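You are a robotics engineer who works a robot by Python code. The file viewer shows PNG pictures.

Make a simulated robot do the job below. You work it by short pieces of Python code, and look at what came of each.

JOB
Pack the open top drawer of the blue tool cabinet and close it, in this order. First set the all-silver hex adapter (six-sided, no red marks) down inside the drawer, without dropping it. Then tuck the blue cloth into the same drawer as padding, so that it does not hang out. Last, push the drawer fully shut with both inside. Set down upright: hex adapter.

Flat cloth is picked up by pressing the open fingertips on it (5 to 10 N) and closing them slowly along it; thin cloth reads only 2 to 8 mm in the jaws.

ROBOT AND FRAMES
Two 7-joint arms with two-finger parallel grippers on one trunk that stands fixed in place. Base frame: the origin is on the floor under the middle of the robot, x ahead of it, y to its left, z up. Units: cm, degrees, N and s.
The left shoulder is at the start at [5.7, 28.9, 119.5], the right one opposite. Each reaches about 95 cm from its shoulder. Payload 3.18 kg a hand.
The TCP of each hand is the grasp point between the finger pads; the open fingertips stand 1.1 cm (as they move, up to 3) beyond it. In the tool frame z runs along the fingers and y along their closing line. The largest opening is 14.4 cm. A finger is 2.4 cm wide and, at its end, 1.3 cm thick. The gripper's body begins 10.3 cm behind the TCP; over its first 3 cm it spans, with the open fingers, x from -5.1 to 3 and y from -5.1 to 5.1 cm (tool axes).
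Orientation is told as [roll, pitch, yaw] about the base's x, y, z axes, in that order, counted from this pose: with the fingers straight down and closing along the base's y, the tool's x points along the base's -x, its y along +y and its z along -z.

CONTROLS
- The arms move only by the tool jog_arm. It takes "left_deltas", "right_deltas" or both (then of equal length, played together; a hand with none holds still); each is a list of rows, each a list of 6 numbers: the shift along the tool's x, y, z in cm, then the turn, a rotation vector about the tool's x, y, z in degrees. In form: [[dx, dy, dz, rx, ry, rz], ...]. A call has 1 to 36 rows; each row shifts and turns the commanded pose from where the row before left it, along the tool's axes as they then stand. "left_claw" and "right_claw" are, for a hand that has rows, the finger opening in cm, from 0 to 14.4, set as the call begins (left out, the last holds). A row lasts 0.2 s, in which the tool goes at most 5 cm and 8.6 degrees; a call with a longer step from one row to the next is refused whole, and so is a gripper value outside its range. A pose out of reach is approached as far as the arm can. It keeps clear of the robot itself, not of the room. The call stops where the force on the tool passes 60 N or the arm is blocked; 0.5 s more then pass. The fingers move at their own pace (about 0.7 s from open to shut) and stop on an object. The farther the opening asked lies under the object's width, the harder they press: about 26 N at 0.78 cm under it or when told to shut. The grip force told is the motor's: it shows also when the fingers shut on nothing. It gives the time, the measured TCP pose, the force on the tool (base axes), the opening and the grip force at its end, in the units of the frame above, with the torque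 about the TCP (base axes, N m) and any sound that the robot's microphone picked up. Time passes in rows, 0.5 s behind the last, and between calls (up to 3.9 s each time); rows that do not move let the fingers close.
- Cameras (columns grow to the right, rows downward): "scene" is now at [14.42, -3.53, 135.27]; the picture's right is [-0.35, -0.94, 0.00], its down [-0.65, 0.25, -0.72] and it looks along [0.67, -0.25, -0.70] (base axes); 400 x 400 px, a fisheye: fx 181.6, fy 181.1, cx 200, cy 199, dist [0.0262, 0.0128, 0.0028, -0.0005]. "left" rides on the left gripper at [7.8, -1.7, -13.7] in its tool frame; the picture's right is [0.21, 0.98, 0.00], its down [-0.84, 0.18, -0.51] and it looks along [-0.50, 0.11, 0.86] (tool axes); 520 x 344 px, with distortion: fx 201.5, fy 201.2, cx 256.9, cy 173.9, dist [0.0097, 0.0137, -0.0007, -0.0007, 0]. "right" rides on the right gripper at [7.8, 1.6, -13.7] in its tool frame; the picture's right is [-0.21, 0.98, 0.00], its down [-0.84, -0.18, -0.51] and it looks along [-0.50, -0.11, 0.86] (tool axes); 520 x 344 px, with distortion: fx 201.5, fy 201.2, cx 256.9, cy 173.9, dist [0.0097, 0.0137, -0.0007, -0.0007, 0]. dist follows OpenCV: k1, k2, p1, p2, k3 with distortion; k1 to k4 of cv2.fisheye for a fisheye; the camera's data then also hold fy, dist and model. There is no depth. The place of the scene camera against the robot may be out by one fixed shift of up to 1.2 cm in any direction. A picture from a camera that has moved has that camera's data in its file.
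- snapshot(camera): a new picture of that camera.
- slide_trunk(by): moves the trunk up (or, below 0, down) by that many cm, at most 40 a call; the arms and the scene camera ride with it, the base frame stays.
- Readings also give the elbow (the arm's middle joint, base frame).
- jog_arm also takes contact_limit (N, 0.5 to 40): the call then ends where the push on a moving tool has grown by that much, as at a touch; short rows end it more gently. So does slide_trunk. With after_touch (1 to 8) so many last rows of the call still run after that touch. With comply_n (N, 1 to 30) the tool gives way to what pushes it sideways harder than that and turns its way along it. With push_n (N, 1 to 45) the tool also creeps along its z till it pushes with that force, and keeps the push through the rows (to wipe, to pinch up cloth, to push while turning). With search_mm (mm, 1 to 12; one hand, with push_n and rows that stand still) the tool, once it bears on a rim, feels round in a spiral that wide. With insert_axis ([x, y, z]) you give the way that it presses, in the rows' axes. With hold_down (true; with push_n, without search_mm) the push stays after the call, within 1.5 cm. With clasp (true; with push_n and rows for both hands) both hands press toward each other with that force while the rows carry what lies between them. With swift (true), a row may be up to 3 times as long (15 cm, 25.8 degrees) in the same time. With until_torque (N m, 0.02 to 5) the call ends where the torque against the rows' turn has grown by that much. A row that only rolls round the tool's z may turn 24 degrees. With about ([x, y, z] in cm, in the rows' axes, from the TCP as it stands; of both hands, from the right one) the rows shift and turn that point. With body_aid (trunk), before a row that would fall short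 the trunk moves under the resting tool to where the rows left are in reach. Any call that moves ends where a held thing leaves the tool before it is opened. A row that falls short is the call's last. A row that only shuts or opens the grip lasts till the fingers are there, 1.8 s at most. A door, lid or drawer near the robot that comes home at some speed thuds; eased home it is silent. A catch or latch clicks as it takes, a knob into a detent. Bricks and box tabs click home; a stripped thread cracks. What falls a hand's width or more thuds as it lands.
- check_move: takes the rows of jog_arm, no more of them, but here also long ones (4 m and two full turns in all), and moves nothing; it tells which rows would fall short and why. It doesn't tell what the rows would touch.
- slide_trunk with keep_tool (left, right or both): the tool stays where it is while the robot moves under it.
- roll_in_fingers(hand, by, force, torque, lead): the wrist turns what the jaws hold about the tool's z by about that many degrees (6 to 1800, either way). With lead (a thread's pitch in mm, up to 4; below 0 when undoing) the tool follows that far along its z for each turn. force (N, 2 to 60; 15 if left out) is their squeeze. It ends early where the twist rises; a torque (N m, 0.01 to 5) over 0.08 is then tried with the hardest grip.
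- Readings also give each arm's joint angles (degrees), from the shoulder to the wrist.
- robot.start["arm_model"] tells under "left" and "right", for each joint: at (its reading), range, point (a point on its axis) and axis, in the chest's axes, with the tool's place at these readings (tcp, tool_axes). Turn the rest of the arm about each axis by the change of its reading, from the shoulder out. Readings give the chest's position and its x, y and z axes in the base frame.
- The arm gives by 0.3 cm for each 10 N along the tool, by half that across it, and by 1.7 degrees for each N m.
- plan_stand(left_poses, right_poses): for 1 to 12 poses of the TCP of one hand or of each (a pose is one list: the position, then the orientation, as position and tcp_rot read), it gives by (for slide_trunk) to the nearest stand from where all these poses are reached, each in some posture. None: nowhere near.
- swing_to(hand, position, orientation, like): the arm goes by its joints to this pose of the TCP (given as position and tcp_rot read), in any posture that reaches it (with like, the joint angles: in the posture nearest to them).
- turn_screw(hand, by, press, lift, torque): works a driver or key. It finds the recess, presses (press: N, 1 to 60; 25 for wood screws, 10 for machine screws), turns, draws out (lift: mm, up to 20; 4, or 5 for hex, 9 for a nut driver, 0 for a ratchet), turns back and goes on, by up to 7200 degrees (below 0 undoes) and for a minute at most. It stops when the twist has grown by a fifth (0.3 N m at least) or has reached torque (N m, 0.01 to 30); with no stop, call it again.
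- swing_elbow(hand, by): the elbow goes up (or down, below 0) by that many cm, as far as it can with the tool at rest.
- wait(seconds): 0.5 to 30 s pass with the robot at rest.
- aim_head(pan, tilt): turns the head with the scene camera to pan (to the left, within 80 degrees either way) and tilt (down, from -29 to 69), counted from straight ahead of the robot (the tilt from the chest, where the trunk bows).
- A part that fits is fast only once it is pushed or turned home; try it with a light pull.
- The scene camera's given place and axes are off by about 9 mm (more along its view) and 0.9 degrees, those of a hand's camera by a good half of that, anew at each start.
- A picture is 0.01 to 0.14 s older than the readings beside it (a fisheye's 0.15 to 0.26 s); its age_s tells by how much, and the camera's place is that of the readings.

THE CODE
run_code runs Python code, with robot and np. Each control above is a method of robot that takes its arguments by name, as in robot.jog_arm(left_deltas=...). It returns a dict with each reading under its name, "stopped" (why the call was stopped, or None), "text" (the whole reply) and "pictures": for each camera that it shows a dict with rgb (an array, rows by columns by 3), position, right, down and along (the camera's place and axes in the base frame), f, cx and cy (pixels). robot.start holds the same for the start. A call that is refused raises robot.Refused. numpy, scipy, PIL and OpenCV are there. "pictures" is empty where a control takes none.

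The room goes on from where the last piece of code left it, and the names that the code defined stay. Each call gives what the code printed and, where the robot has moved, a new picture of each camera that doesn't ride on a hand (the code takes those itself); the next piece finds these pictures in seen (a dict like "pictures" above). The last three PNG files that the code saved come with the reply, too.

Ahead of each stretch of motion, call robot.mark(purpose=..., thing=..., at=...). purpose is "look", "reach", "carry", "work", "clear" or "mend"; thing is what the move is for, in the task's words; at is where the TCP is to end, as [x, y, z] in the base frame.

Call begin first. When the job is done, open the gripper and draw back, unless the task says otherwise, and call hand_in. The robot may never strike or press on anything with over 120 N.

Request:
begin()

```text
The code runs in /workdir/runs/start0.
time_s: 0.0
left_position: [41.72, 0.96, 127.12]
left_tcp_rot: [-0.1, 0.0, 0.2]
left_force: [-0.7, 0.9, -0.2]
left_moment: [0.04, 0.02, -0.03]
left_finger_gap: 14.38
left_finger_force: 0.0
left_joint angles: [133.9, 10.3, -89.7, 83.9, -93.7, 126.0, -146.6]
left_elbow: [32.63, 32.33, 143.76]
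right_position: [38.99, -43.96, 126.27]
right_tcp_rot: [0.0, 0.1, -0.2]
right_force: [-0.7, 0.2, 0.0]
right_moment: [0.03, 0.03, 0.04]
right_finger_gap: 14.38
right_finger_force: 0.0
right_joint angles: [-10.0, 119.6, 44.6, 102.8, -107.3, 140.8, 159.8]
right_elbow: [12.1, -59.64, 138.57]
trunk travel left (down, up): [-27.5, 9.4]
chest position: [3.61, -0.02, 119.57]
chest axes: [[0.9995, 0.0, -0.033], [0.0, 1.0, 0.0], [0.033, 0.0, 0.9995]]
head pan, tilt: [-20.7, 44.1]
at 0 s; pictures: scene
```

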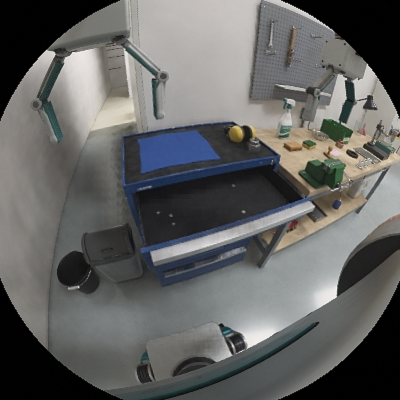

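```python
import numpy as np, cv2
from PIL import Image
print(robot.start.keys())
for k,v in robot.start.items():
    if k not in('pictures','text'): print(k,v)
def save(p,name,scale=2,crop=None):
    im=p['rgb']
    if crop: im=im[crop[1]:crop[3],crop[0]:crop[2]]
    Image.fromarray(im).resize((im.shape[1]*scale,im.shape[0]*scale),Image.BICUBIC).save(name)
S={}
for c in ['scene','left','right']:
    r=robot.snapshot(camera=c)
    S[c]=r['pictures'][c]
    print({k:v for k,v in S[c].items() if k!='rgb'})
save(S['scene'],'scene.png',5,(100,90,340,300))
save(S['left'],'left.png',2)
save(S['right'],'right.png',2)
```

```text
dict_keys(['stopped', 'text', 'time_s', 'left_position', 'left_tcp_rot', 'left_force', 'left_moment', 'left_finger_gap', 'left_finger_force', 'left_joint angles', 'left_elbow', 'right_position', 'right_tcp_rot', 'right_force', 'right_moment', 'right_finger_gap', 'right_finger_force', 'right_joint angles', 'right_elbow', 'trunk travel left (down, up)', 'chest position', 'chest axes', 'head pan, tilt', 'pictures', 'arm_model'])
stopped None
time_s 0.0
left_position [41.72, 0.96, 127.12]
left_tcp_rot [-0.1, 0.0, 0.2]
left_force [-0.7, 0.9, -0.2]
left_moment [0.04, 0.02, -0.03]
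left_finger_gap 14.38
left_finger_force 0.0
left_joint angles [133.9, 10.3, -89.7, 83.9, -93.7, 126.0, -146.6]
left_elbow [32.63, 32.33, 143.76]
right_position [38.99, -43.96, 126.27]
right_tcp_rot [0.0, 0.1, -0.2]
right_force [-0.7, 0.2, 0.0]
right_moment [0.03, 0.03, 0.04]
right_finger_gap 14.38
right_finger_force 0.0
right_joint angles [-10.0, 119.6, 44.6, 102.8, -107.3, 140.8, 159.8]
right_elbow [12.1, -59.64, 138.57]
trunk travel left (down, up) [-27.5, 9.4]
chest position [3.61, -0.02, 119.57]
chest axes [[0.9995, 0.0, -0.033], [0.0, 1.0, 0.0], [0.033, 0.0, 0.9995]]
head pan, tilt [-20.7, 44.1]
arm_model {'left': {'at': [133.87, 10.34, -89.72, 83.95, -93.67, 126.04, -146.56], 'range': [[-66.0, 170.0], [-23.0, 147.0], [-147.0, 147.0], [2.0, 144.0], [-164.0, 164.0], [-164.0, 164.0], [-172.0, 172.0]], 'point': [[2.0, 21.56, 0.0], [2.0, 28.86, 0.0], [9.75, 30.82, 7.45], [28.21, 32.31, 25.22], [32.53, 22.88, 29.44], [37.1, 0.96, 33.98], [37.28, 0.95, 28.49]], 'axis': [[0.0, -1.0, 0.0], [-0.6931, 0.0, 0.7209], [-0.7092, -0.1795, -0.6818], [0.6937, -0.0048, -0.7203], [-0.2001, 0.9593, -0.1991], [0.4594, 0.724, 0.5146], [-0.033, 0.0014, 0.9995]], 'slides': [False, False, False, False, False, False, False], 'tcp': [37.93, 0.93, 8.9], 'tool_axes': [[-0.9995, -0.0015, -0.033], [-0.0014, 1.0, -0.0014], [0.033, -0.0014, -0.9995]]}, 'right': {'at': [-10.04, 119.59, 44.59, 102.81, -107.3, 140.81, 159.81], 'range': [[-66.0, 170.0], [-23.0, 147.0], [-147.0, 147.0], [2.0, 144.0], [-164.0, 164.0], [-164.0, 164.0], [-172.0, 172.0]], 'point': [[2.0, -21.56, 0.0], [2.0, -28.86, 0.0], [2.94, -38.36, 5.31], [7.66, -59.43, 19.19], [16.75, -56.13, 24.84], [34.3, -44.01, 33.01], [34.49, -44.0, 27.51]], 'axis': [[0.0, -1.0, 0.0], [-0.9847, 0.0, 0.1743], [0.0861, -0.8696, 0.4862], [-0.5833, 0.3516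, 0.7322], [0.7685, 0.5308, 0.3573], [0.3172, 0.8124, -0.4892], [0.0334, 0.0008, -0.9994]], 'slides': [False, False, False, False, False, False, False], 'tcp': [35.14, -43.99, 7.92], 'tool_axes': [[-0.9994, 0.0022, -0.0334], [0.0022, 1.0, 0.0008], [0.0334, 0.0008, -0.9994]]}}
{'position': array([ 14.42,  -3.53, 135.27]), 'right': array([-0.3535, -0.9354,  0.    ]), 'down': array([-0.6506,  0.2459, -0.7185]), 'along': array([ 0.6721, -0.254 , -0.6955]), 'f': 181.6, 'cx': 200.0, 'cy': 199.0, 'fy': 181.1, 'dist': array([ 0.0262,  0.0128,  0.0028, -0.0005]), 'model': 'fisheye', 'age_s': 0.205}
{'position': array([ 34.08,  -0.81, 140.92]), 'right': array([-0.2083,  0.9781, -0.0011]), 'down': array([0.8429, 0.1802, 0.507 ]), 'along': array([ 0.4961,  0.1047, -0.8619]), 'f': 201.5, 'cx': 256.9, 'cy': 173.9, 'fy': 201.2, 'dist': array([ 0.0097,  0.0137, -0.0007, -0.0007,  0.    ]), 'model': 'radial', 'age_s': 0.032}
{'position': array([ 31.35, -42.29, 139.98]), 'right': array([2.107e-01, 9.775e-01, 7.000e-04]), 'down': array([ 0.8424, -0.182 ,  0.5072]), 'along': array([ 0.496 , -0.1063, -0.8618]), 'f': 201.5, 'cx': 256.9, 'cy': 173.9, 'fy': 201.2, 'dist': array([ 0.0097,  0.0137, -0.0007, -0.0007,  0.    ]), 'model': 'radial', 'age_s': 0.035}
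at 0 s; pictures: scene.png, left.png, right.png
```

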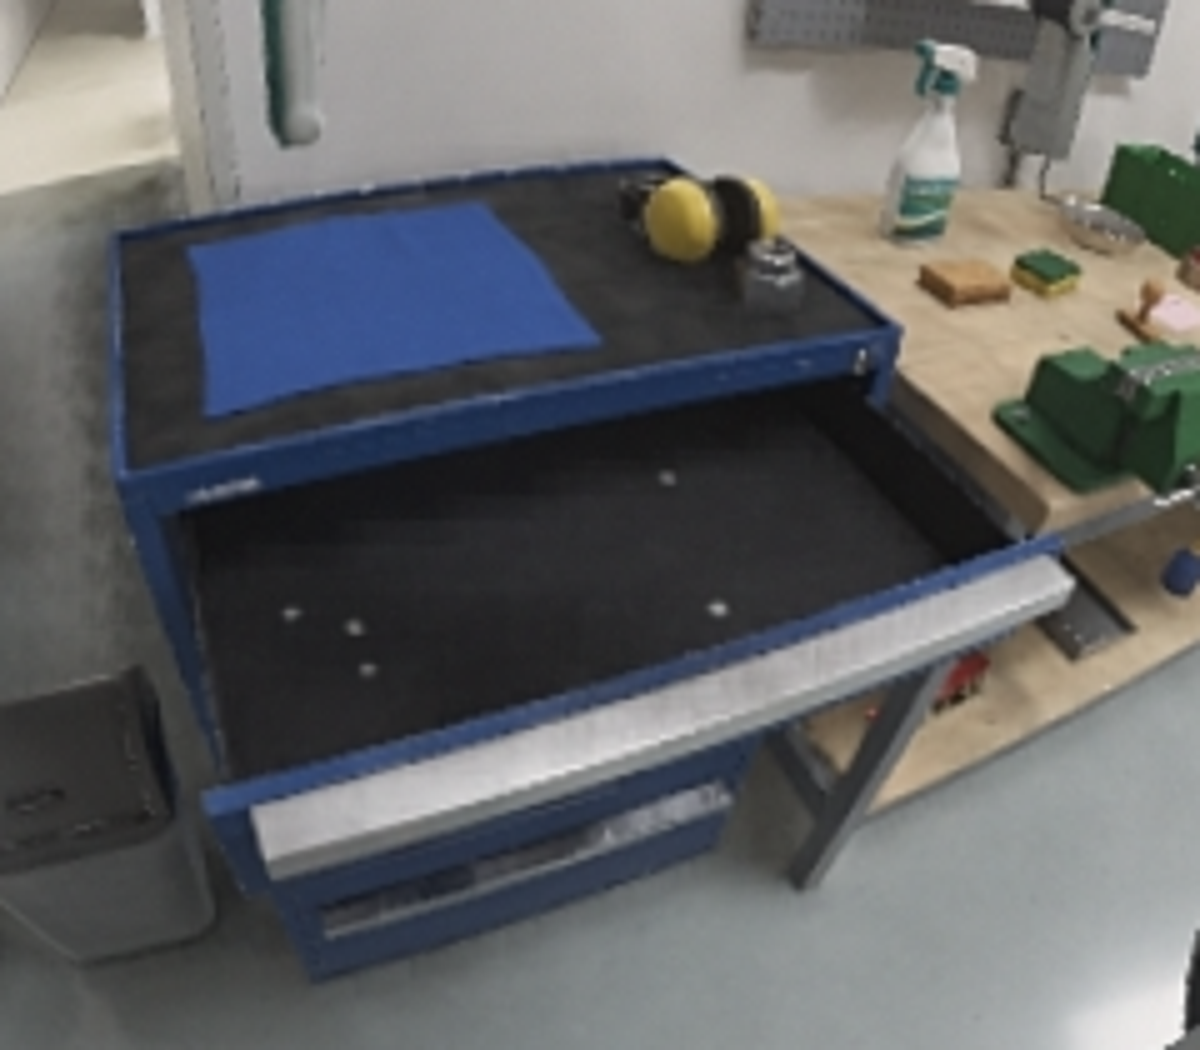

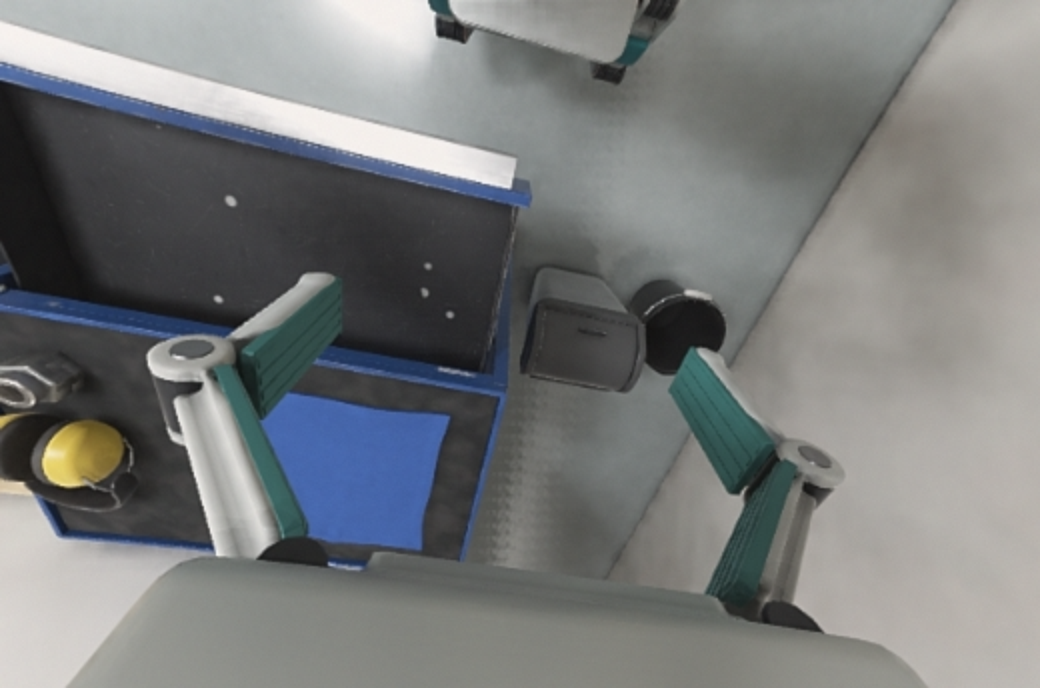

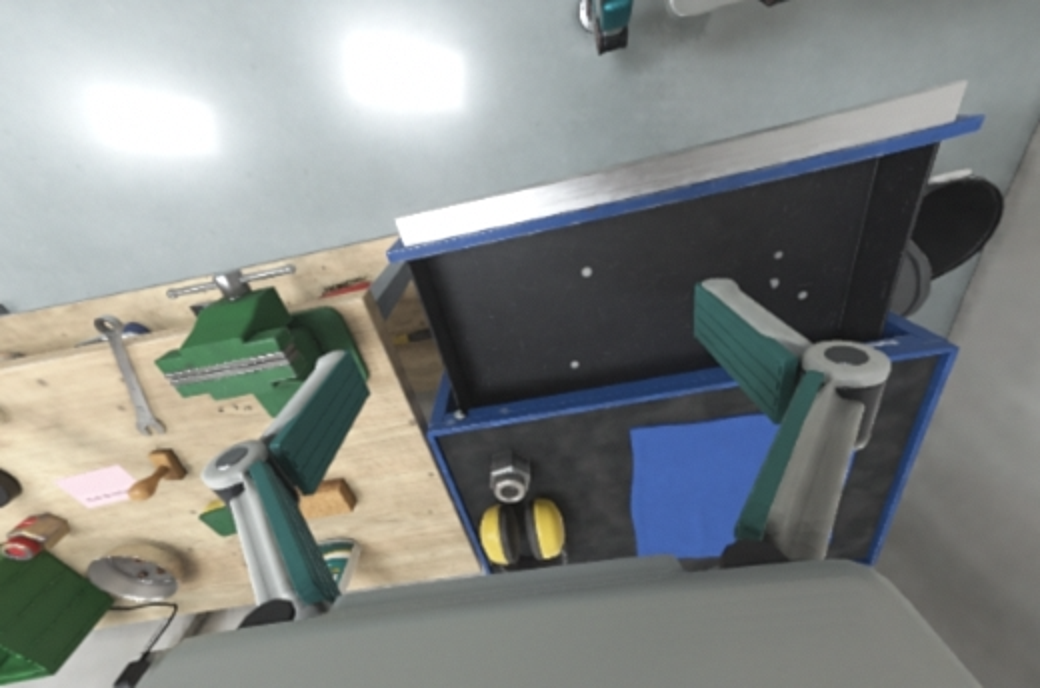

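```python
def Kd(p):
    return np.array([[p['f'],0,p['cx']],[0,p['fy'],p['cy']],[0,0,1.]]),np.array(p['dist'],float)
def Rm(p): return np.stack([p['right'],p['down'],p['along']],1)
def ray(p,uv):
    K,d=Kd(p); a=np.array(uv,float).reshape(1,1,2)
    n=(cv2.fisheye.undistortPoints(a,K,d) if p['model']=='fisheye' else cv2.undistortPoints(a,K,d)).ravel()
    v=Rm(p)@np.array([n[0],n[1],1.]); return v/np.linalg.norm(v)
def proj(p,X):
    K,d=Kd(p); Xc=(np.atleast_2d(np.array(X,float))-p['position'])@Rm(p)
    if p['model']=='fisheye': uv=cv2.fisheye.projectPoints(Xc.reshape(-1,1,3),np.zeros(3),np.zeros(3),K,d)[0]
    else: uv=cv2.projectPoints(Xc.reshape(-1,1,3),np.zeros(3),np.zeros(3),K,d)[0]
    return uv.reshape(-1,2)
def tri(obs):
    A=np.zeros((3,3));b=np.zeros(3)
    for p,uv in obs:
        v=ray(p,uv);M=np.eye(3)-np.outer(v,v);A+=M;b+=M@p['position']
    X=np.linalg.solve(A,b)
    return X.round(2),[np.round(proj(p,X)[0]-uv,1).tolist() for p,uv in obs]
def onz(p,uv,z):
    v=ray(p,uv); return (p['position']+v*(z-p['position'][2])/v[2]).round(2)
def zoom(p,name,crop,scale,grid=10):
    im=p['rgb'][crop[1]:crop[3],crop[0]:crop[2]]
    im=cv2.resize(im,None,fx=scale,fy=scale,interpolation=cv2.INTER_CUBIC)
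    im=np.ascontiguousarray((255*(im/255.)**0.75).astype(np.uint8))
    if grid:
        for u in range((crop[0]//grid+1)*grid,crop[2],grid):
            x=int((u-crop[0]+.5)*scale); cv2.line(im,(x,0),(x,8),(255,0,0),1); cv2.putText(im,str(u),(x-12,20),0,0.4,(255,60,0),1)
        for v in range((crop[1]//grid+1)*grid,crop[3],grid):
            y=int((v-crop[1]+.5)*scale); cv2.line(im,(0,y),(8,y),(255,0,0),1); cv2.putText(im,str(v),(10,y+4),0,0.4,(255,60,0),1)
    Image.fromarray(im).save(name)
zoom(S['right'],'a.png',(200,190,310,290),10)
zoom(S['left'],'b.png',(0,130,110,280),8)
zoom(S['scene'],'c.png',(215,110,290,185),14)
```

```text
at 0 s; pictures: a.png, b.png, c.png
```

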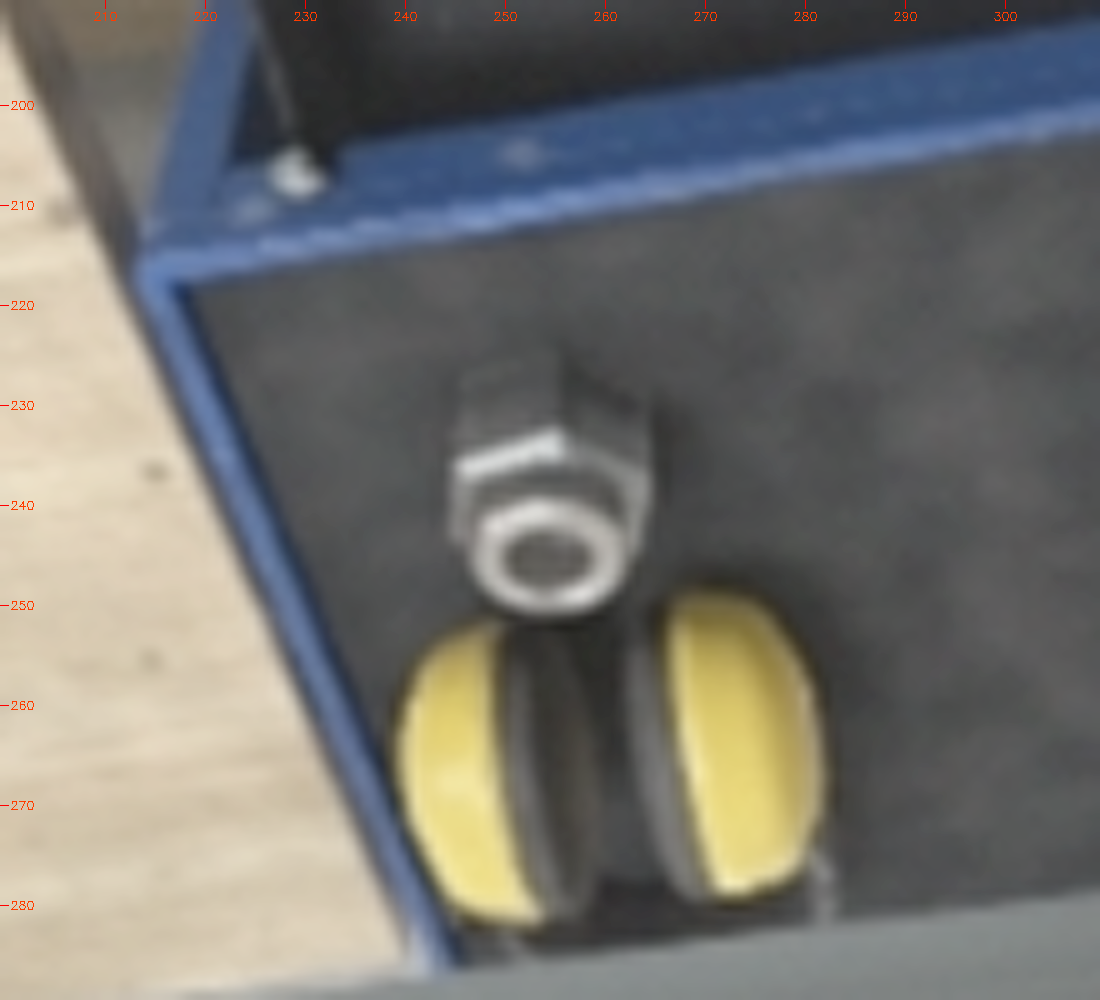

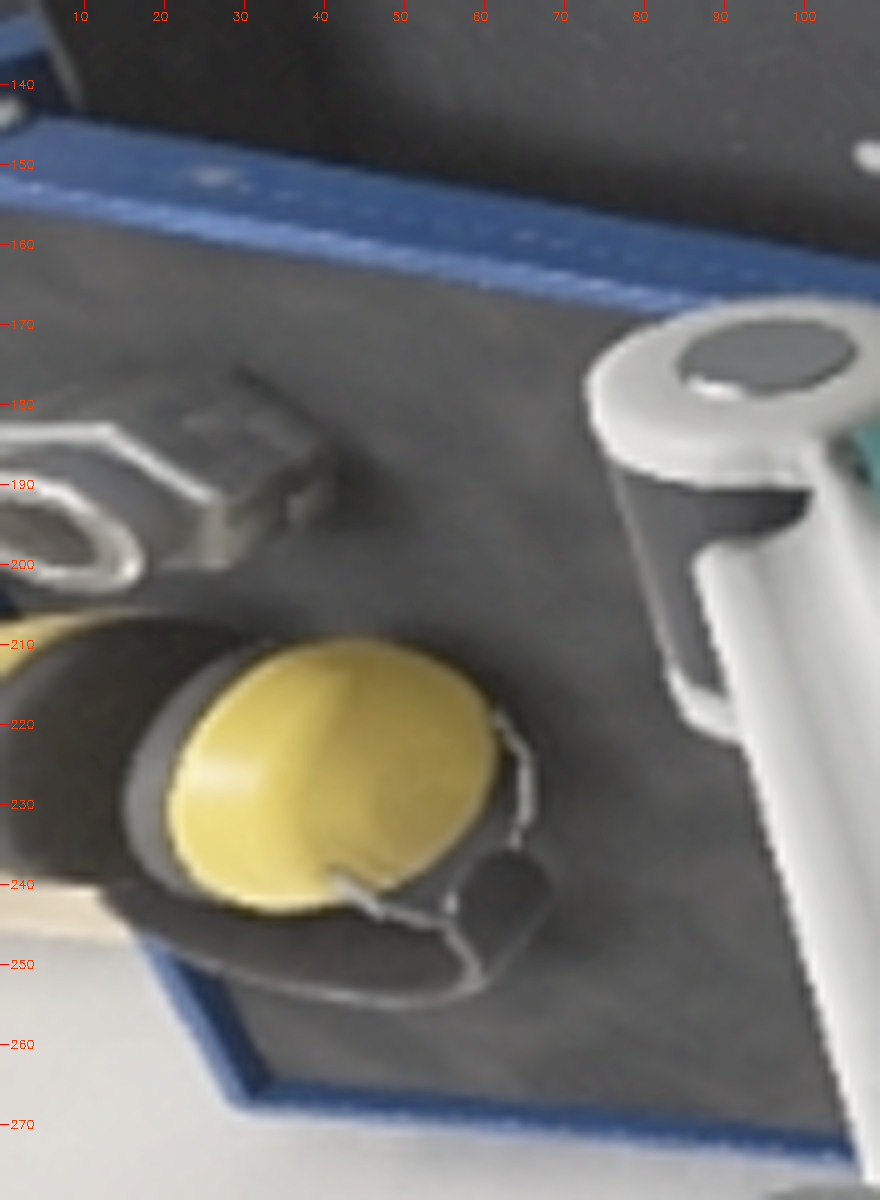

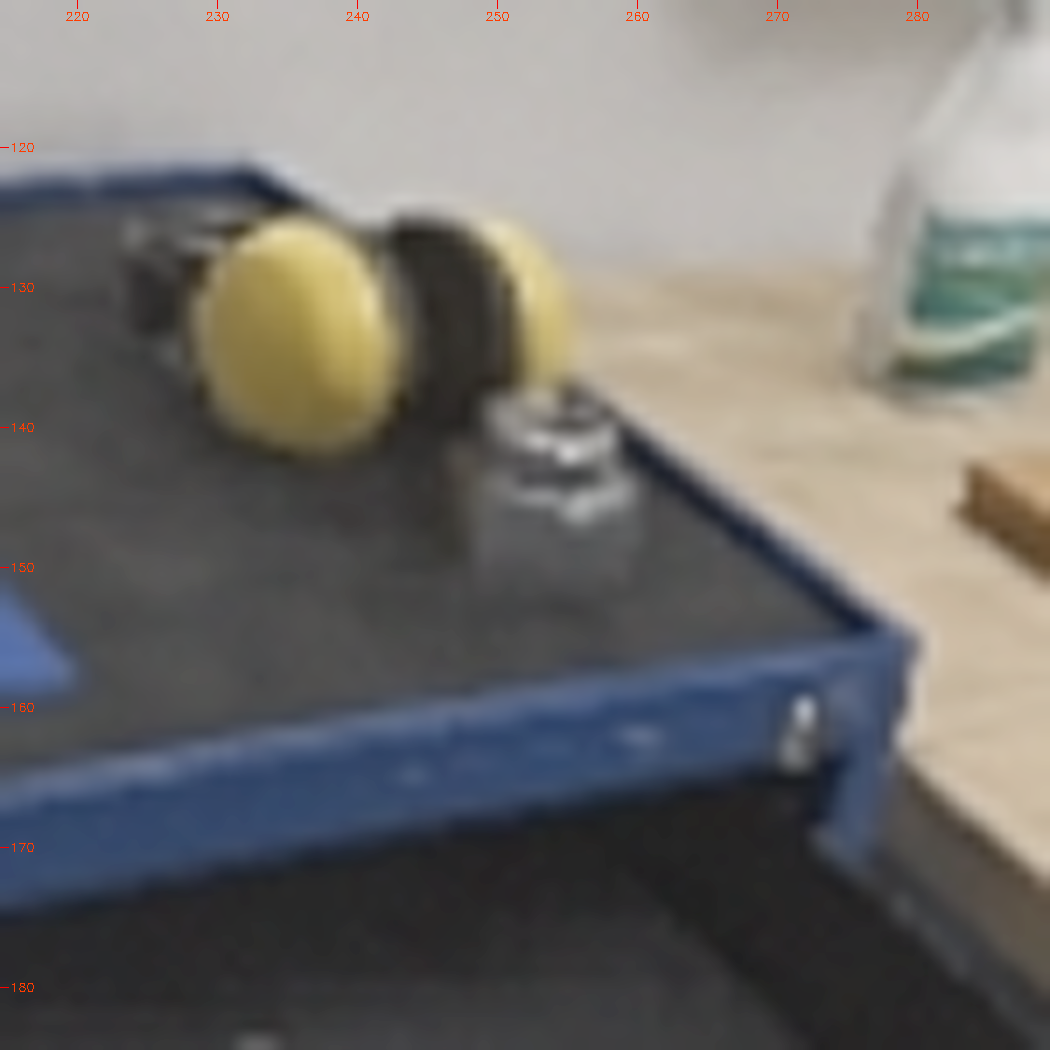

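```python
zoom(S['right'],'a.png',(185,30,505,290),4,20)
zoom(S['left'],'b.png',(0,0,280,290),4,20)
zoom(S['scene'],'c.png',(115,110,325,290),6,10)
```

```text
at 0 s; pictures: a.png, b.png, c.png
```

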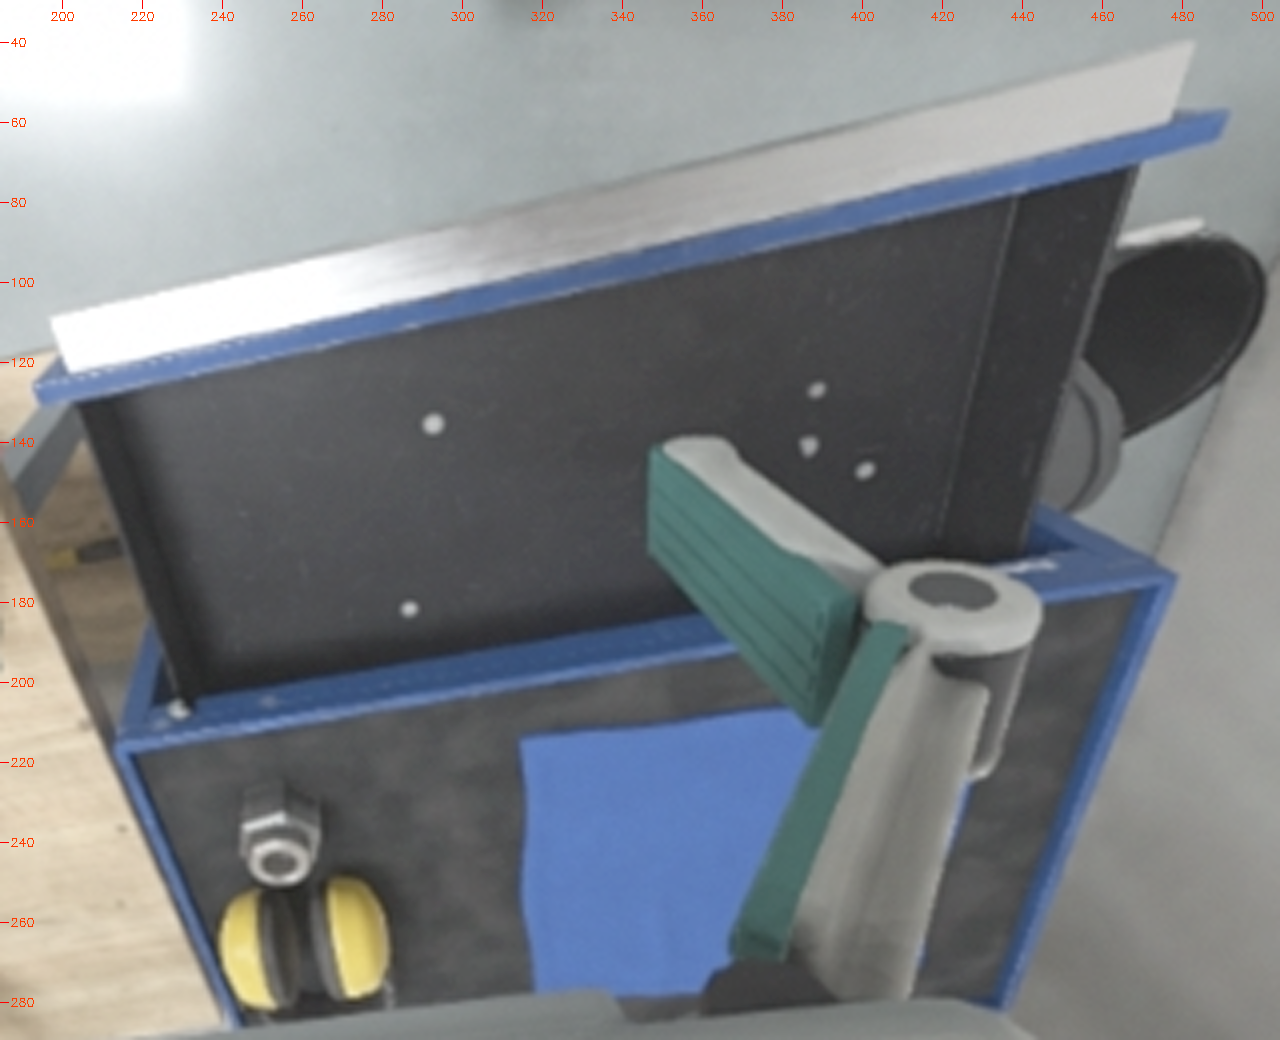

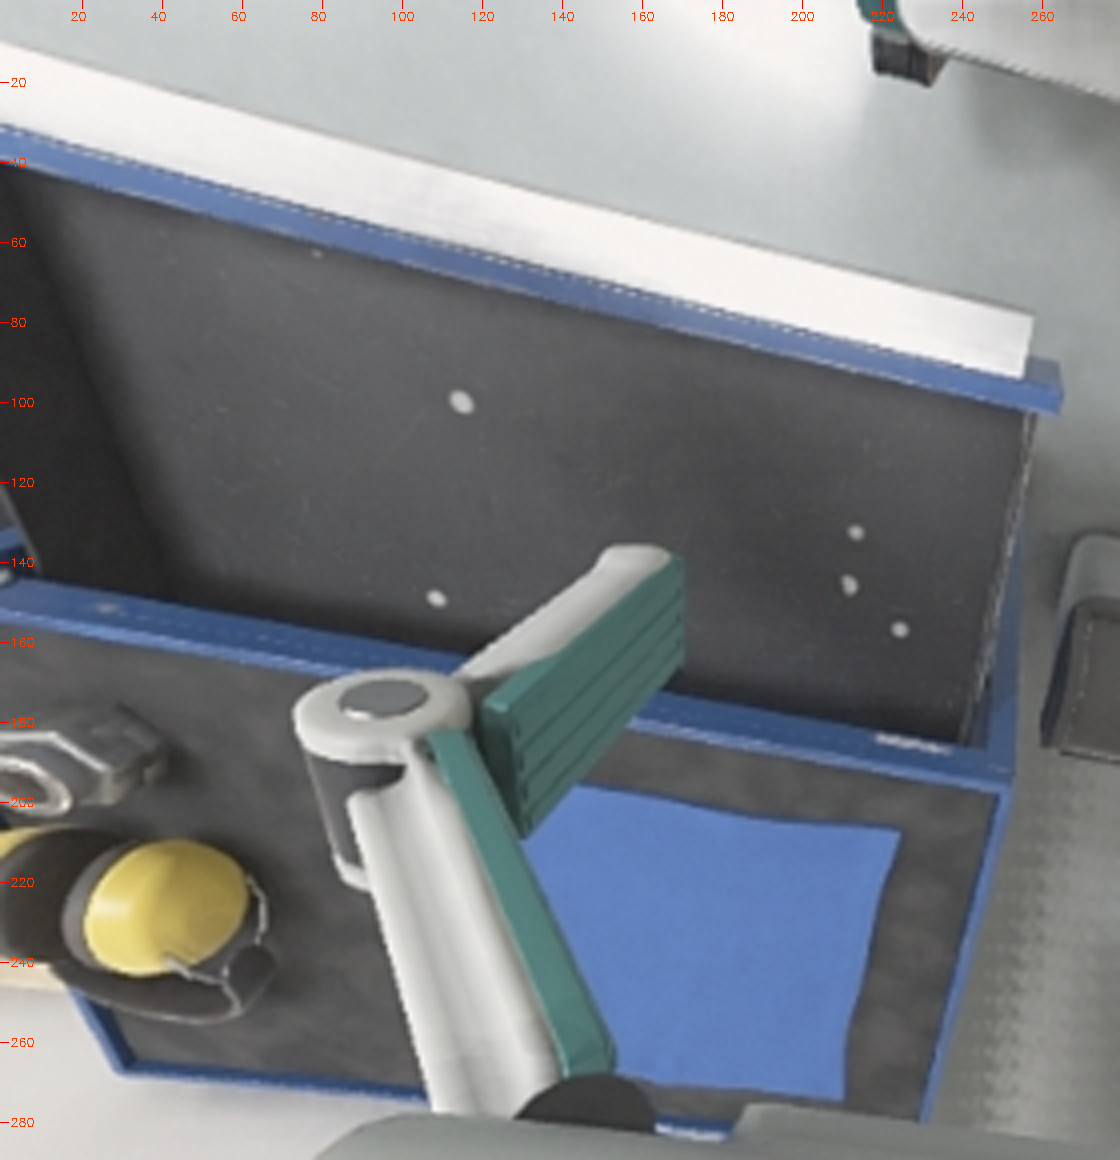

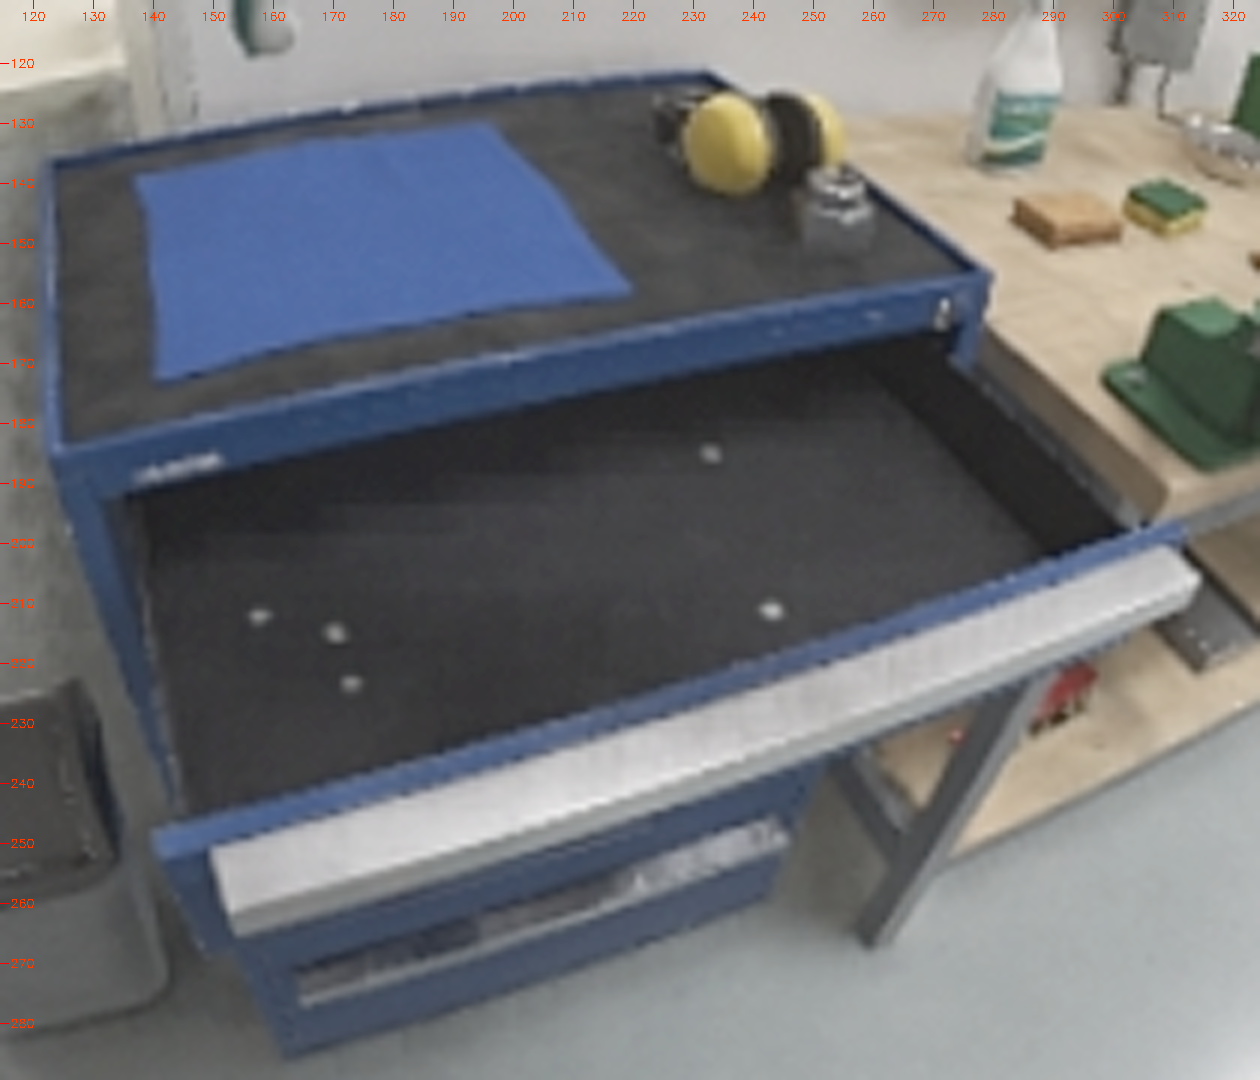

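```python
R_=lambda x,y:(S['right'],np.array([185+x/4-.5,30+y/4-.5]))
L_=lambda x,y:(S['left'],np.array([x/4-.5,y/4-.5]))
C_=lambda x,y:(S['scene'],np.array([115+x/6-.5,110+y/6-.5]))
P={
'spot1':[R_(433,424),L_(461,402),C_(771,610)],
'spot2':[R_(409,609),L_(436,598),C_(711,454)],
'spot3':[R_(817,390),L_(856,532),C_(351,684)],
'spot4':[R_(809,446),L_(850,585),C_(336,633)],
'spot5':[R_(865,470),L_(900,629),C_(260,616)],
'handleL outer':[R_(1194,41),L_(1033,316),C_(232,912)],
'handleL inner':[R_(1171,120),L_(1023,376),C_(213,850)],
'frontL inner top':[R_(1218,138),L_(1061,413),C_(153,833)],
'cabFL':[R_(1175,576),L_(1012,785),C_(54,452)],
'cabFR':[R_(117,744),C_(992,272)],
'cabBR':[L_(118,1074),C_(708,71)],
'clothFL':[L_(901,831),C_(159,382)],
'clothBL':[L_(844,1101),C_(135,176)],
'clothFR':[R_(520,738),C_(633,291)],
'handleR outer':[R_(51,317),C_(1198,577)],
'frontR inner':[R_(40,404),C_(1180,522)],
'hex top':[(S['right'],np.array([254.2,245.0])),(S['left'],np.array([2.,196.])),(S['scene'],np.array([254,139.]))],
'hex corner':[(S['right'],np.array([255,233.5])),(S['left'],np.array([13,183.5])),(S['scene'],np.array([255.5,145.5]))],
'mark':[(S['right'],np.array([251.7,204.8])),(S['left'],np.array([25.6,151.5])),(S['scene'],np.array([260.3,162]))],
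}
for k,o in P.items():
    print(k,*tri(o), '| hands only', tri(o[:2])[0] if len(o)==3 else '')
```

```text
spot1 [ 53.   -36.31  82.85] [[-0.6, -1.8], [0.8, 1.1], [-0.1, -0.8]] | hands only [ 52.95 -36.24  83.41]
spot2 [ 68.64 -40.23  82.93] [[-0.5, -1.6], [0.7, 1.0], [0.1, -0.7]] | hands only [ 68.43 -40.16  83.52]
spot3 [56.46 -9.08 82.97] [[-0.1, -1.4], [0.8, 1.2], [0.7, -0.5]] | hands only [56.31 -9.34 83.46]
spot4 [60.79 -9.18 82.99] [[-0.1, -1.2], [0.6, 1.1], [0.5, -0.4]] | hands only [60.64 -9.38 83.38]
spot5 [63.72 -4.88 83.07] [[0.1, -1.1], [0.7, 1.2], [0.8, -0.2]] | hands only [63.53 -5.16 83.4 ]
handleL outer [38.57  0.46 92.01] [[-0.0, -2.0], [0.7, 1.1], [0.4, -0.8]] | hands only [38.6   0.22 92.41]
handleL inner [41.79  0.56 92.18] [[0.3, -2.2], [0.7, 1.6], [0.7, -0.6]] | hands only [41.77  0.3  92.53]
frontL inner top [43.33  3.09 92.22] [[1.0, -1.7], [0.5, 1.6], [1.0, 0.0]] | hands only [43.27  2.87 92.35]
cabFL [67.09  4.85 96.91] [[1.2, -1.1], [-0.3, 2.1], [0.8, 0.9]] | hands only [67.14  4.84 96.56]
cabFR [ 67.1  -62.75  96.2 ] [[-0.6, -0.9], [-0.5, -0.5]] | hands only 
cabBR [112.57 -63.06  95.72] [[1.1, -0.4], [0.3, -0.3]] | hands only 
clothFL [71.44 -1.94 97.47] [[0.2, 0.0], [0.2, -0.1]] | hands only 
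clothBL [101.45  -2.89  98.45] [[-0.1, 0.0], [-0.0, 0.0]] | hands only 
clothFR [ 72.99 -34.48  95.91] [[-0.5, -0.7], [-0.3, -0.5]] | hands only 
handleR outer [ 38.5  -58.34  91.58] [[-1.6, -1.9], [-1.1, -0.7]] | hands only 
frontR inner [ 43.01 -60.88  91.76] [[-2.1, -2.6], [-1.6, -1.1]] | hands only 
hex top [ 75.29 -52.6  101.48] [[-0.4, -1.6], [0.3, 0.9], [0.0, -0.5]] | hands only [ 75.12 -52.47 101.79]
hex corner [ 73.03 -51.97  99.35] [[-0.6, -1.9], [-0.9, 0.9], [-0.5, -0.6]] | hands only [ 73.04 -51.81  99.56]
mark [ 66.75 -51.54  94.43] [[-0.4, -1.6], [0.5, 1.1], [0.0, -0.6]] | hands only [ 66.6  -51.4   94.83]
at 0 s; pictures: none, as the robot has not moved
```

```python
from scipy.spatial.transform import Rotation as Rot
R0=np.diag([-1.,1,-1])
def rpy2R(o): return Rot.from_euler('xyz',o,degrees=True).as_matrix()@R0
def R2rpy(R): return Rot.from_matrix(R@R0.T).as_euler('xyz',degrees=True)
def tryps(**k):
    try:
        r=robot.plan_stand(**k); return r['text']
    except robot.Refused as e: return 'REF '+str(e)
for name,poses in {
 'hex vert':[[75.2,-52.5,98,0,0,0]],
 'hex -10':[[75.2,-52.5,98,0,-10,0]],
 'hex -20':[[75.2,-52.5,98,0,-20,0]],
 'hex vert+place':[[75.2,-52.5,98,0,0,-15],[75.2,-52.5,108,0,0,-15],[55,-48,85.5,0,0,-15]],
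 'cloth c':[[86.5,-18,97,0,0,0]],
 'cloth 82':[[82,-18,97,0,0,0]],
 'cloth 78':[[78,-18,97,0,0,0]],
 'cloth c -15':[[86.5,-18,97,0,-15,0]],
}.items():
    print(name,'R:',tryps(right_poses=poses))
    if 'cloth' in name: print(name,'L:',tryps(left_poses=poses))
```

```text
hex vert R: by: None
hex -10 R: by: -20.0
hex -20 R: by: -20.0
hex vert+place R: by: None
cloth c R: by: None
cloth c L: by: None
cloth 82 R: by: None
cloth 82 L: by: None
cloth 78 R: by: -20.0
cloth 78 L: by: None
cloth c -15 R: by: None
cloth c -15 L: by: None
at 0 s; pictures: scene
```

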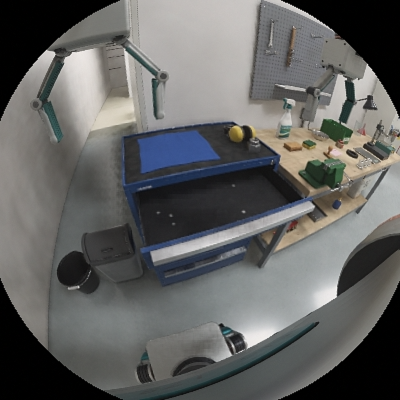

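```python
for t in [5,10,15,20,25,30,35,40,45]:
    print(t,'hex',tryps(right_poses=[[75.2,-52.5,98,0,-t,0]]),'| yaw-18',tryps(right_poses=[[75.2,-52.5,98,0,-t,-18]]),
      '| cloth', [tryps(right_poses=[[x,-18,97,0,-t,0]]) for x in (76,78,80,82,86)])
st=robot.start
def rows_to(p0,Rr0,p1,Rr1,n):
    rows=[];p=np.array(p0,float);R=Rr0.copy()
    rv=Rot.from_matrix(Rr0.T@Rr1).as_rotvec()
    for i in range(1,n+1):
        pn=np.array(p0)+(np.array(p1)-np.array(p0))*i/n; Rn=Rr0@Rot.from_rotvec(rv*i/n).as_matrix()
        rows.append(list(R.T@(pn-p))+list(Rot.from_matrix(R.T@Rn).as_rotvec(degrees=True))); p,R=pn,Rn
    return [[float(x) for x in r] for r in rows]
for t in (0,15,25,35):
    r=robot.check_move(right_deltas=rows_to(st['right_position'],rpy2R(st['right_tcp_rot']),[75.2,-52.5,98],rpy2R([0,-t,0]),12))
    print(t,r['text'])
```

```text
5 hex by: -20.0 | yaw-18 by: -20.0 | cloth ['by: -20.0', 'by: -20.0', 'by: -20.0', 'by: None', 'by: None']
10 hex by: -20.0 | yaw-18 by: -20.0 | cloth ['by: -20.0', 'by: -20.0', 'by: -20.0', 'by: -20.0', 'by: None']
15 hex by: -20.0 | yaw-18 by: -20.0 | cloth ['by: -20.0', 'by: -20.0', 'by: -20.0', 'by: -20.0', 'by: None']
20 hex by: -20.0 | yaw-18 by: -20.0 | cloth ['by: -20.0', 'by: -20.0', 'by: -20.0', 'by: -20.0', 'by: -20.0']
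25 hex by: -20.0 | yaw-18 by: -20.0 | cloth ['by: -20.0', 'by: -20.0', 'by: -20.0', 'by: -20.0', 'by: -20.0']
30 hex by: -20.0 | yaw-18 by: -20.0 | cloth ['by: -10.0', 'by: -20.0', 'by: -20.0', 'by: -20.0', 'by: -20.0']
35 hex by: -20.0 | yaw-18 by: -10.0 | cloth ['by: -10.0', 'by: -10.0', 'by: -20.0', 'by: -20.0', 'by: -20.0']
40 hex by: -10.0 | yaw-18 by: -10.0 | cloth ['by: 0.0', 'by: -10.0', 'by: -10.0', 'by: -20.0', 'by: -20.0']
45 hex by: -10.0 | yaw-18 by: 0.0 | cloth ['by: 0.0', 'by: 0.0', 'by: -10.0', 'by: -10.0', 'by: -20.0']
0 right hand would fall short: row 11, 12 (row 11: joint 1, 2 at its end (1 is at the shoulder); short by 3.5 cm and 0.0 degrees; the last pose is in reach with the trunk moved by -15.0 cm; with body_aid the robot looks for a place from which the rows are in reach)
15 every row is in reach
25 every row is in reach
35 every row is in reach
at 0 s; pictures: scene
```

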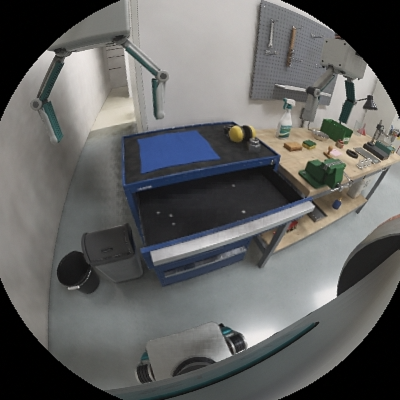

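```python
from scipy.optimize import least_squares
import copy
def adj(p,x):
    q=dict(p); Rr=Rot.from_rotvec(np.radians(x[3:6])).as_matrix()
    q['position']=p['position']+x[:3]
    for k in('right','down','along'): q[k]=Rr@p[k]
    return q
names=list(P); cams=['right','left','scene']
cid={id(S[c]):i for i,c in enumerate(cams)}
X0=np.array([tri(P[k])[0] for k in names])
def res(v):
    cs=[adj(S[c],v[6*i:6*i+6]) for i,c in enumerate(cams)]
    X=v[18:].reshape(-1,3); out=[]
    for k,x in zip(names,X):
        w=0.3 if 'spot' in k else 0.8
        for p,uv in P[k]: out+=list((proj(cs[cid[id(p)]],x)[0]-uv)/w)
    for i,(sp,sr) in enumerate([(.3,.3),(.3,.3),(.8,.55)]): out+=list(v[6*i:6*i+3]/sp)+list(v[6*i+3:6*i+6]/sr)
    D=dict(zip(names,X))
    for g in (['spot%d'%i for i in range(1,6)],['cabFL','cabFR','cabBR'],['clothFL','clothFR','clothBL'],['handleL outer','handleR outer'],['frontL inner top','frontR inner']):
        z=np.array([D[k][2] for k in g]); out+=list((z-z.mean())/0.1)
    return np.array(out)
sol=least_squares(res,np.r_[np.zeros(18),X0.ravel()])
print(sol.x[:18].reshape(3,6).round(2), sol.cost)
for k,x in zip(names,sol.x[18:].reshape(-1,3)): print(k,x.round(2))
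A={c:adj(S[c],sol.x[6*i:6*i+6]) for i,c in enumerate(cams)}
zc=sol.x[18:].reshape(-1,3)[names.index('hex corner')][2]
for uv in [(245,236.3),(255,233.5),(264.3,238),(263.7,244.5),(244.7,242.5)]: print('R',onz(A['right'],uv,zc))
for uv in [(13,183.5),(26.5,191.7),(27,200)]: print('L',onz(A['left'],uv,zc))
```

```text
[[-0.23 -0.01 -0.01  0.    0.16 -0.05]
 [ 0.14 -0.01  0.11  0.1  -0.12  0.16]
 [ 0.59  0.15 -0.75 -0.78 -0.07  0.2 ]] 8.53540477572443
spot1 [ 53.07 -36.25  83.06]
spot2 [ 68.72 -40.19  83.05]
spot3 [56.44 -9.16 83.08]
spot4 [60.76 -9.24 83.07]
spot5 [63.7  -4.96 83.08]
handleL outer [38.55  0.29 92.28]
handleL inner [41.77  0.4  92.35]
frontL inner top [43.28  2.91 92.32]
cabFL [67.21  4.9  96.58]
cabFR [ 66.83 -62.48  96.57]
cabBR [112.02 -62.19  96.57]
clothFL [73.17 -1.93 95.98]
clothBL [106.08  -2.8   95.98]
clothFR [ 72.81 -34.42  95.97]
handleR outer [ 38.49 -57.93  92.29]
frontR inner [ 43.09 -60.46  92.33]
hex top [ 75.63 -52.66 101.37]
hex corner [ 73.5  -52.02  99.09]
mark [ 66.97 -51.55  94.39]
R [ 74.07 -55.08  99.09]
R [ 73.58 -52.03  99.09]
R [ 75.93 -49.8   99.09]
R [ 78.57 -50.51  99.09]
R [ 76.55 -55.78  99.09]
L [ 73.43 -51.97  99.09]
L [ 75.48 -49.95  99.09]
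L [ 78.27 -50.69  99.09]
at 0 s; pictures: none, as the robot has not moved
```

```python
import re,time
def by_of(w,t=45):
    z=rpy2R([0,-t,0])[:,2]; p=np.array(w)+25.1*z
    s=tryps(right_poses=[list(map(float,p))+[0,-t,0]]); s=s.split(':')[1].strip()
    return None if s=='None' else float(s)
t0=time.time()
for wz in (100,115,130):
    out=[];last='x'
    for wx in np.arange(52,92,2.):
        b=by_of([wx,-28.9,wz])
        if b!=last: out.append((wx,b)); last=b
        if b is None: break
    print(wz,out,time.time()-t0)
for x in (76,78,80,82,84,86,88):
    r=robot.check_move(right_deltas=rows_to(st['right_position'],rpy2R(st['right_tcp_rot']),[x,-18,97],rpy2R([0,-10,0]),4))
    print(x,r['text'])
```

```text
100 [(np.float64(52.0), 0.0), (np.float64(60.0), -10.0), (np.float64(68.0), -20.0), (np.float64(84.0), None)] 2.0649540424346924
115 [(np.float64(52.0), 0.0), (np.float64(64.0), -10.0), (np.float64(68.0), -20.0), (np.float64(82.0), None)] 3.9827141761779785
130 [(np.float64(52.0), 0.0), (np.float64(62.0), -10.0), (np.float64(64.0), -20.0), (np.float64(76.0), None)] 5.540501594543457
76 right hand would fall short: row 2, 3, 4 (row 2: joint 1, 7 at its end (1 is at the shoulder); short by 9.5 cm and 2.0 degrees; another posture of the arm reaches the last pose; with body_aid the robot looks for a place from which the rows are in reach)
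78 right hand would fall short: row 2, 3, 4 (row 2: joint 1, 7 at its end (1 is at the shoulder); short by 9.4 cm and 2.0 degrees; another posture of the arm reaches the last pose; with body_aid the robot looks for a place from which the rows are in reach)
80 right hand would fall short: row 2, 3, 4 (row 2: joint 1, 7 at its end (1 is at the shoulder); short by 9.5 cm and 2.0 degrees; the last pose is in reach with the trunk moved by -5.0 cm; with body_aid the robot looks for a place from which the rows are in reach)
82 right hand would fall short: row 2, 3, 4 (row 2: joint 1, 7 at its end (1 is at the shoulder); short by 9.4 cm and 2.0 degrees; the last pose is in reach with the trunk moved by -10.0 cm; with body_aid the robot looks for a place from which the rows are in reach)
84 right hand would fall short: row 2, 3, 4 (row 2: joint 1, 7 at its end (1 is at the shoulder); short by 8.9 cm and 2.0 degrees; the last pose is in reach with the trunk moved by -15.0 cm; with body_aid the robot looks for a place from which the rows are in reach)
86 right hand would fall short: row 2, 3, 4 (row 2: joint 1, 7 at its end (1 is at the shoulder); short by 8.7 cm and 2.0 degrees; the last pose is in reach with the trunk moved by -20.0 cm; with body_aid the robot looks for a place from which the rows are in reach)
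88 right hand would fall short: row 2, 3, 4 (row 2: joint 1, 7 at its end (1 is at the shoulder); short by 8.7 cm and 1.0 degrees; no clear posture reaches the last pose from here; with body_aid the robot looks for a place from which the rows are in reach)
at 0 s; pictures: scene
```

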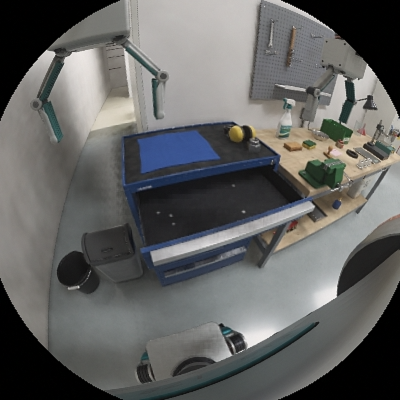

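```python
robot.mark(purpose='reach',thing='hex adapter',at=[39,-44,108.3])
r=robot.slide_trunk(by=-18)
print(r['text']); cur=r
S2={c:robot.snapshot(camera=c)['pictures'][c] for c in ('scene','left','right')}
save(S2['right'],'a.png',2); save(S2['left'],'b.png',2); save(S2['scene'],'c.png',3)
```

```text
time_s: 3.0
left_position: [45.4, 0.91, 104.64]
left_tcp_rot: [0.0, 8.0, 0.0]
left_force: [-0.3, -0.1, -0.1]
left_moment: [0.0, 0.04, 0.02]
left_finger_gap: 14.38
left_finger_force: 0.0
left_joint angles: [154.7, 12.2, -82.5, 94.0, -90.8, 125.8, -135.2]
left_elbow: [44.96, 33.45, 121.61]
right_position: [39.04, -44.02, 108.23]
right_tcp_rot: [0.0, 0.1, -0.2]
right_force: [-0.1, -0.5, -0.7]
right_moment: [0.03, 0.01, -0.01]
right_finger_gap: 14.38
right_finger_force: 0.1
right_joint angles: [51.7, 128.3, 12.8, 114.3, -87.8, 130.5, 160.3]
right_elbow: [9.46, -57.28, 123.16]
trunk travel left (down, up): [-9.5, 27.4]
chest position: [13.69, 0.01, 101.62]
chest axes: [[0.8646, 0.0, -0.5025], [0.0001, 1.0, 0.0001], [0.5025, -0.0001, 0.8646]]
head pan, tilt: [-20.7, 44.1]
the left hand was carried 3.5 cm aside
at 3 s; pictures: scene, a.png, b.png, c.png
```

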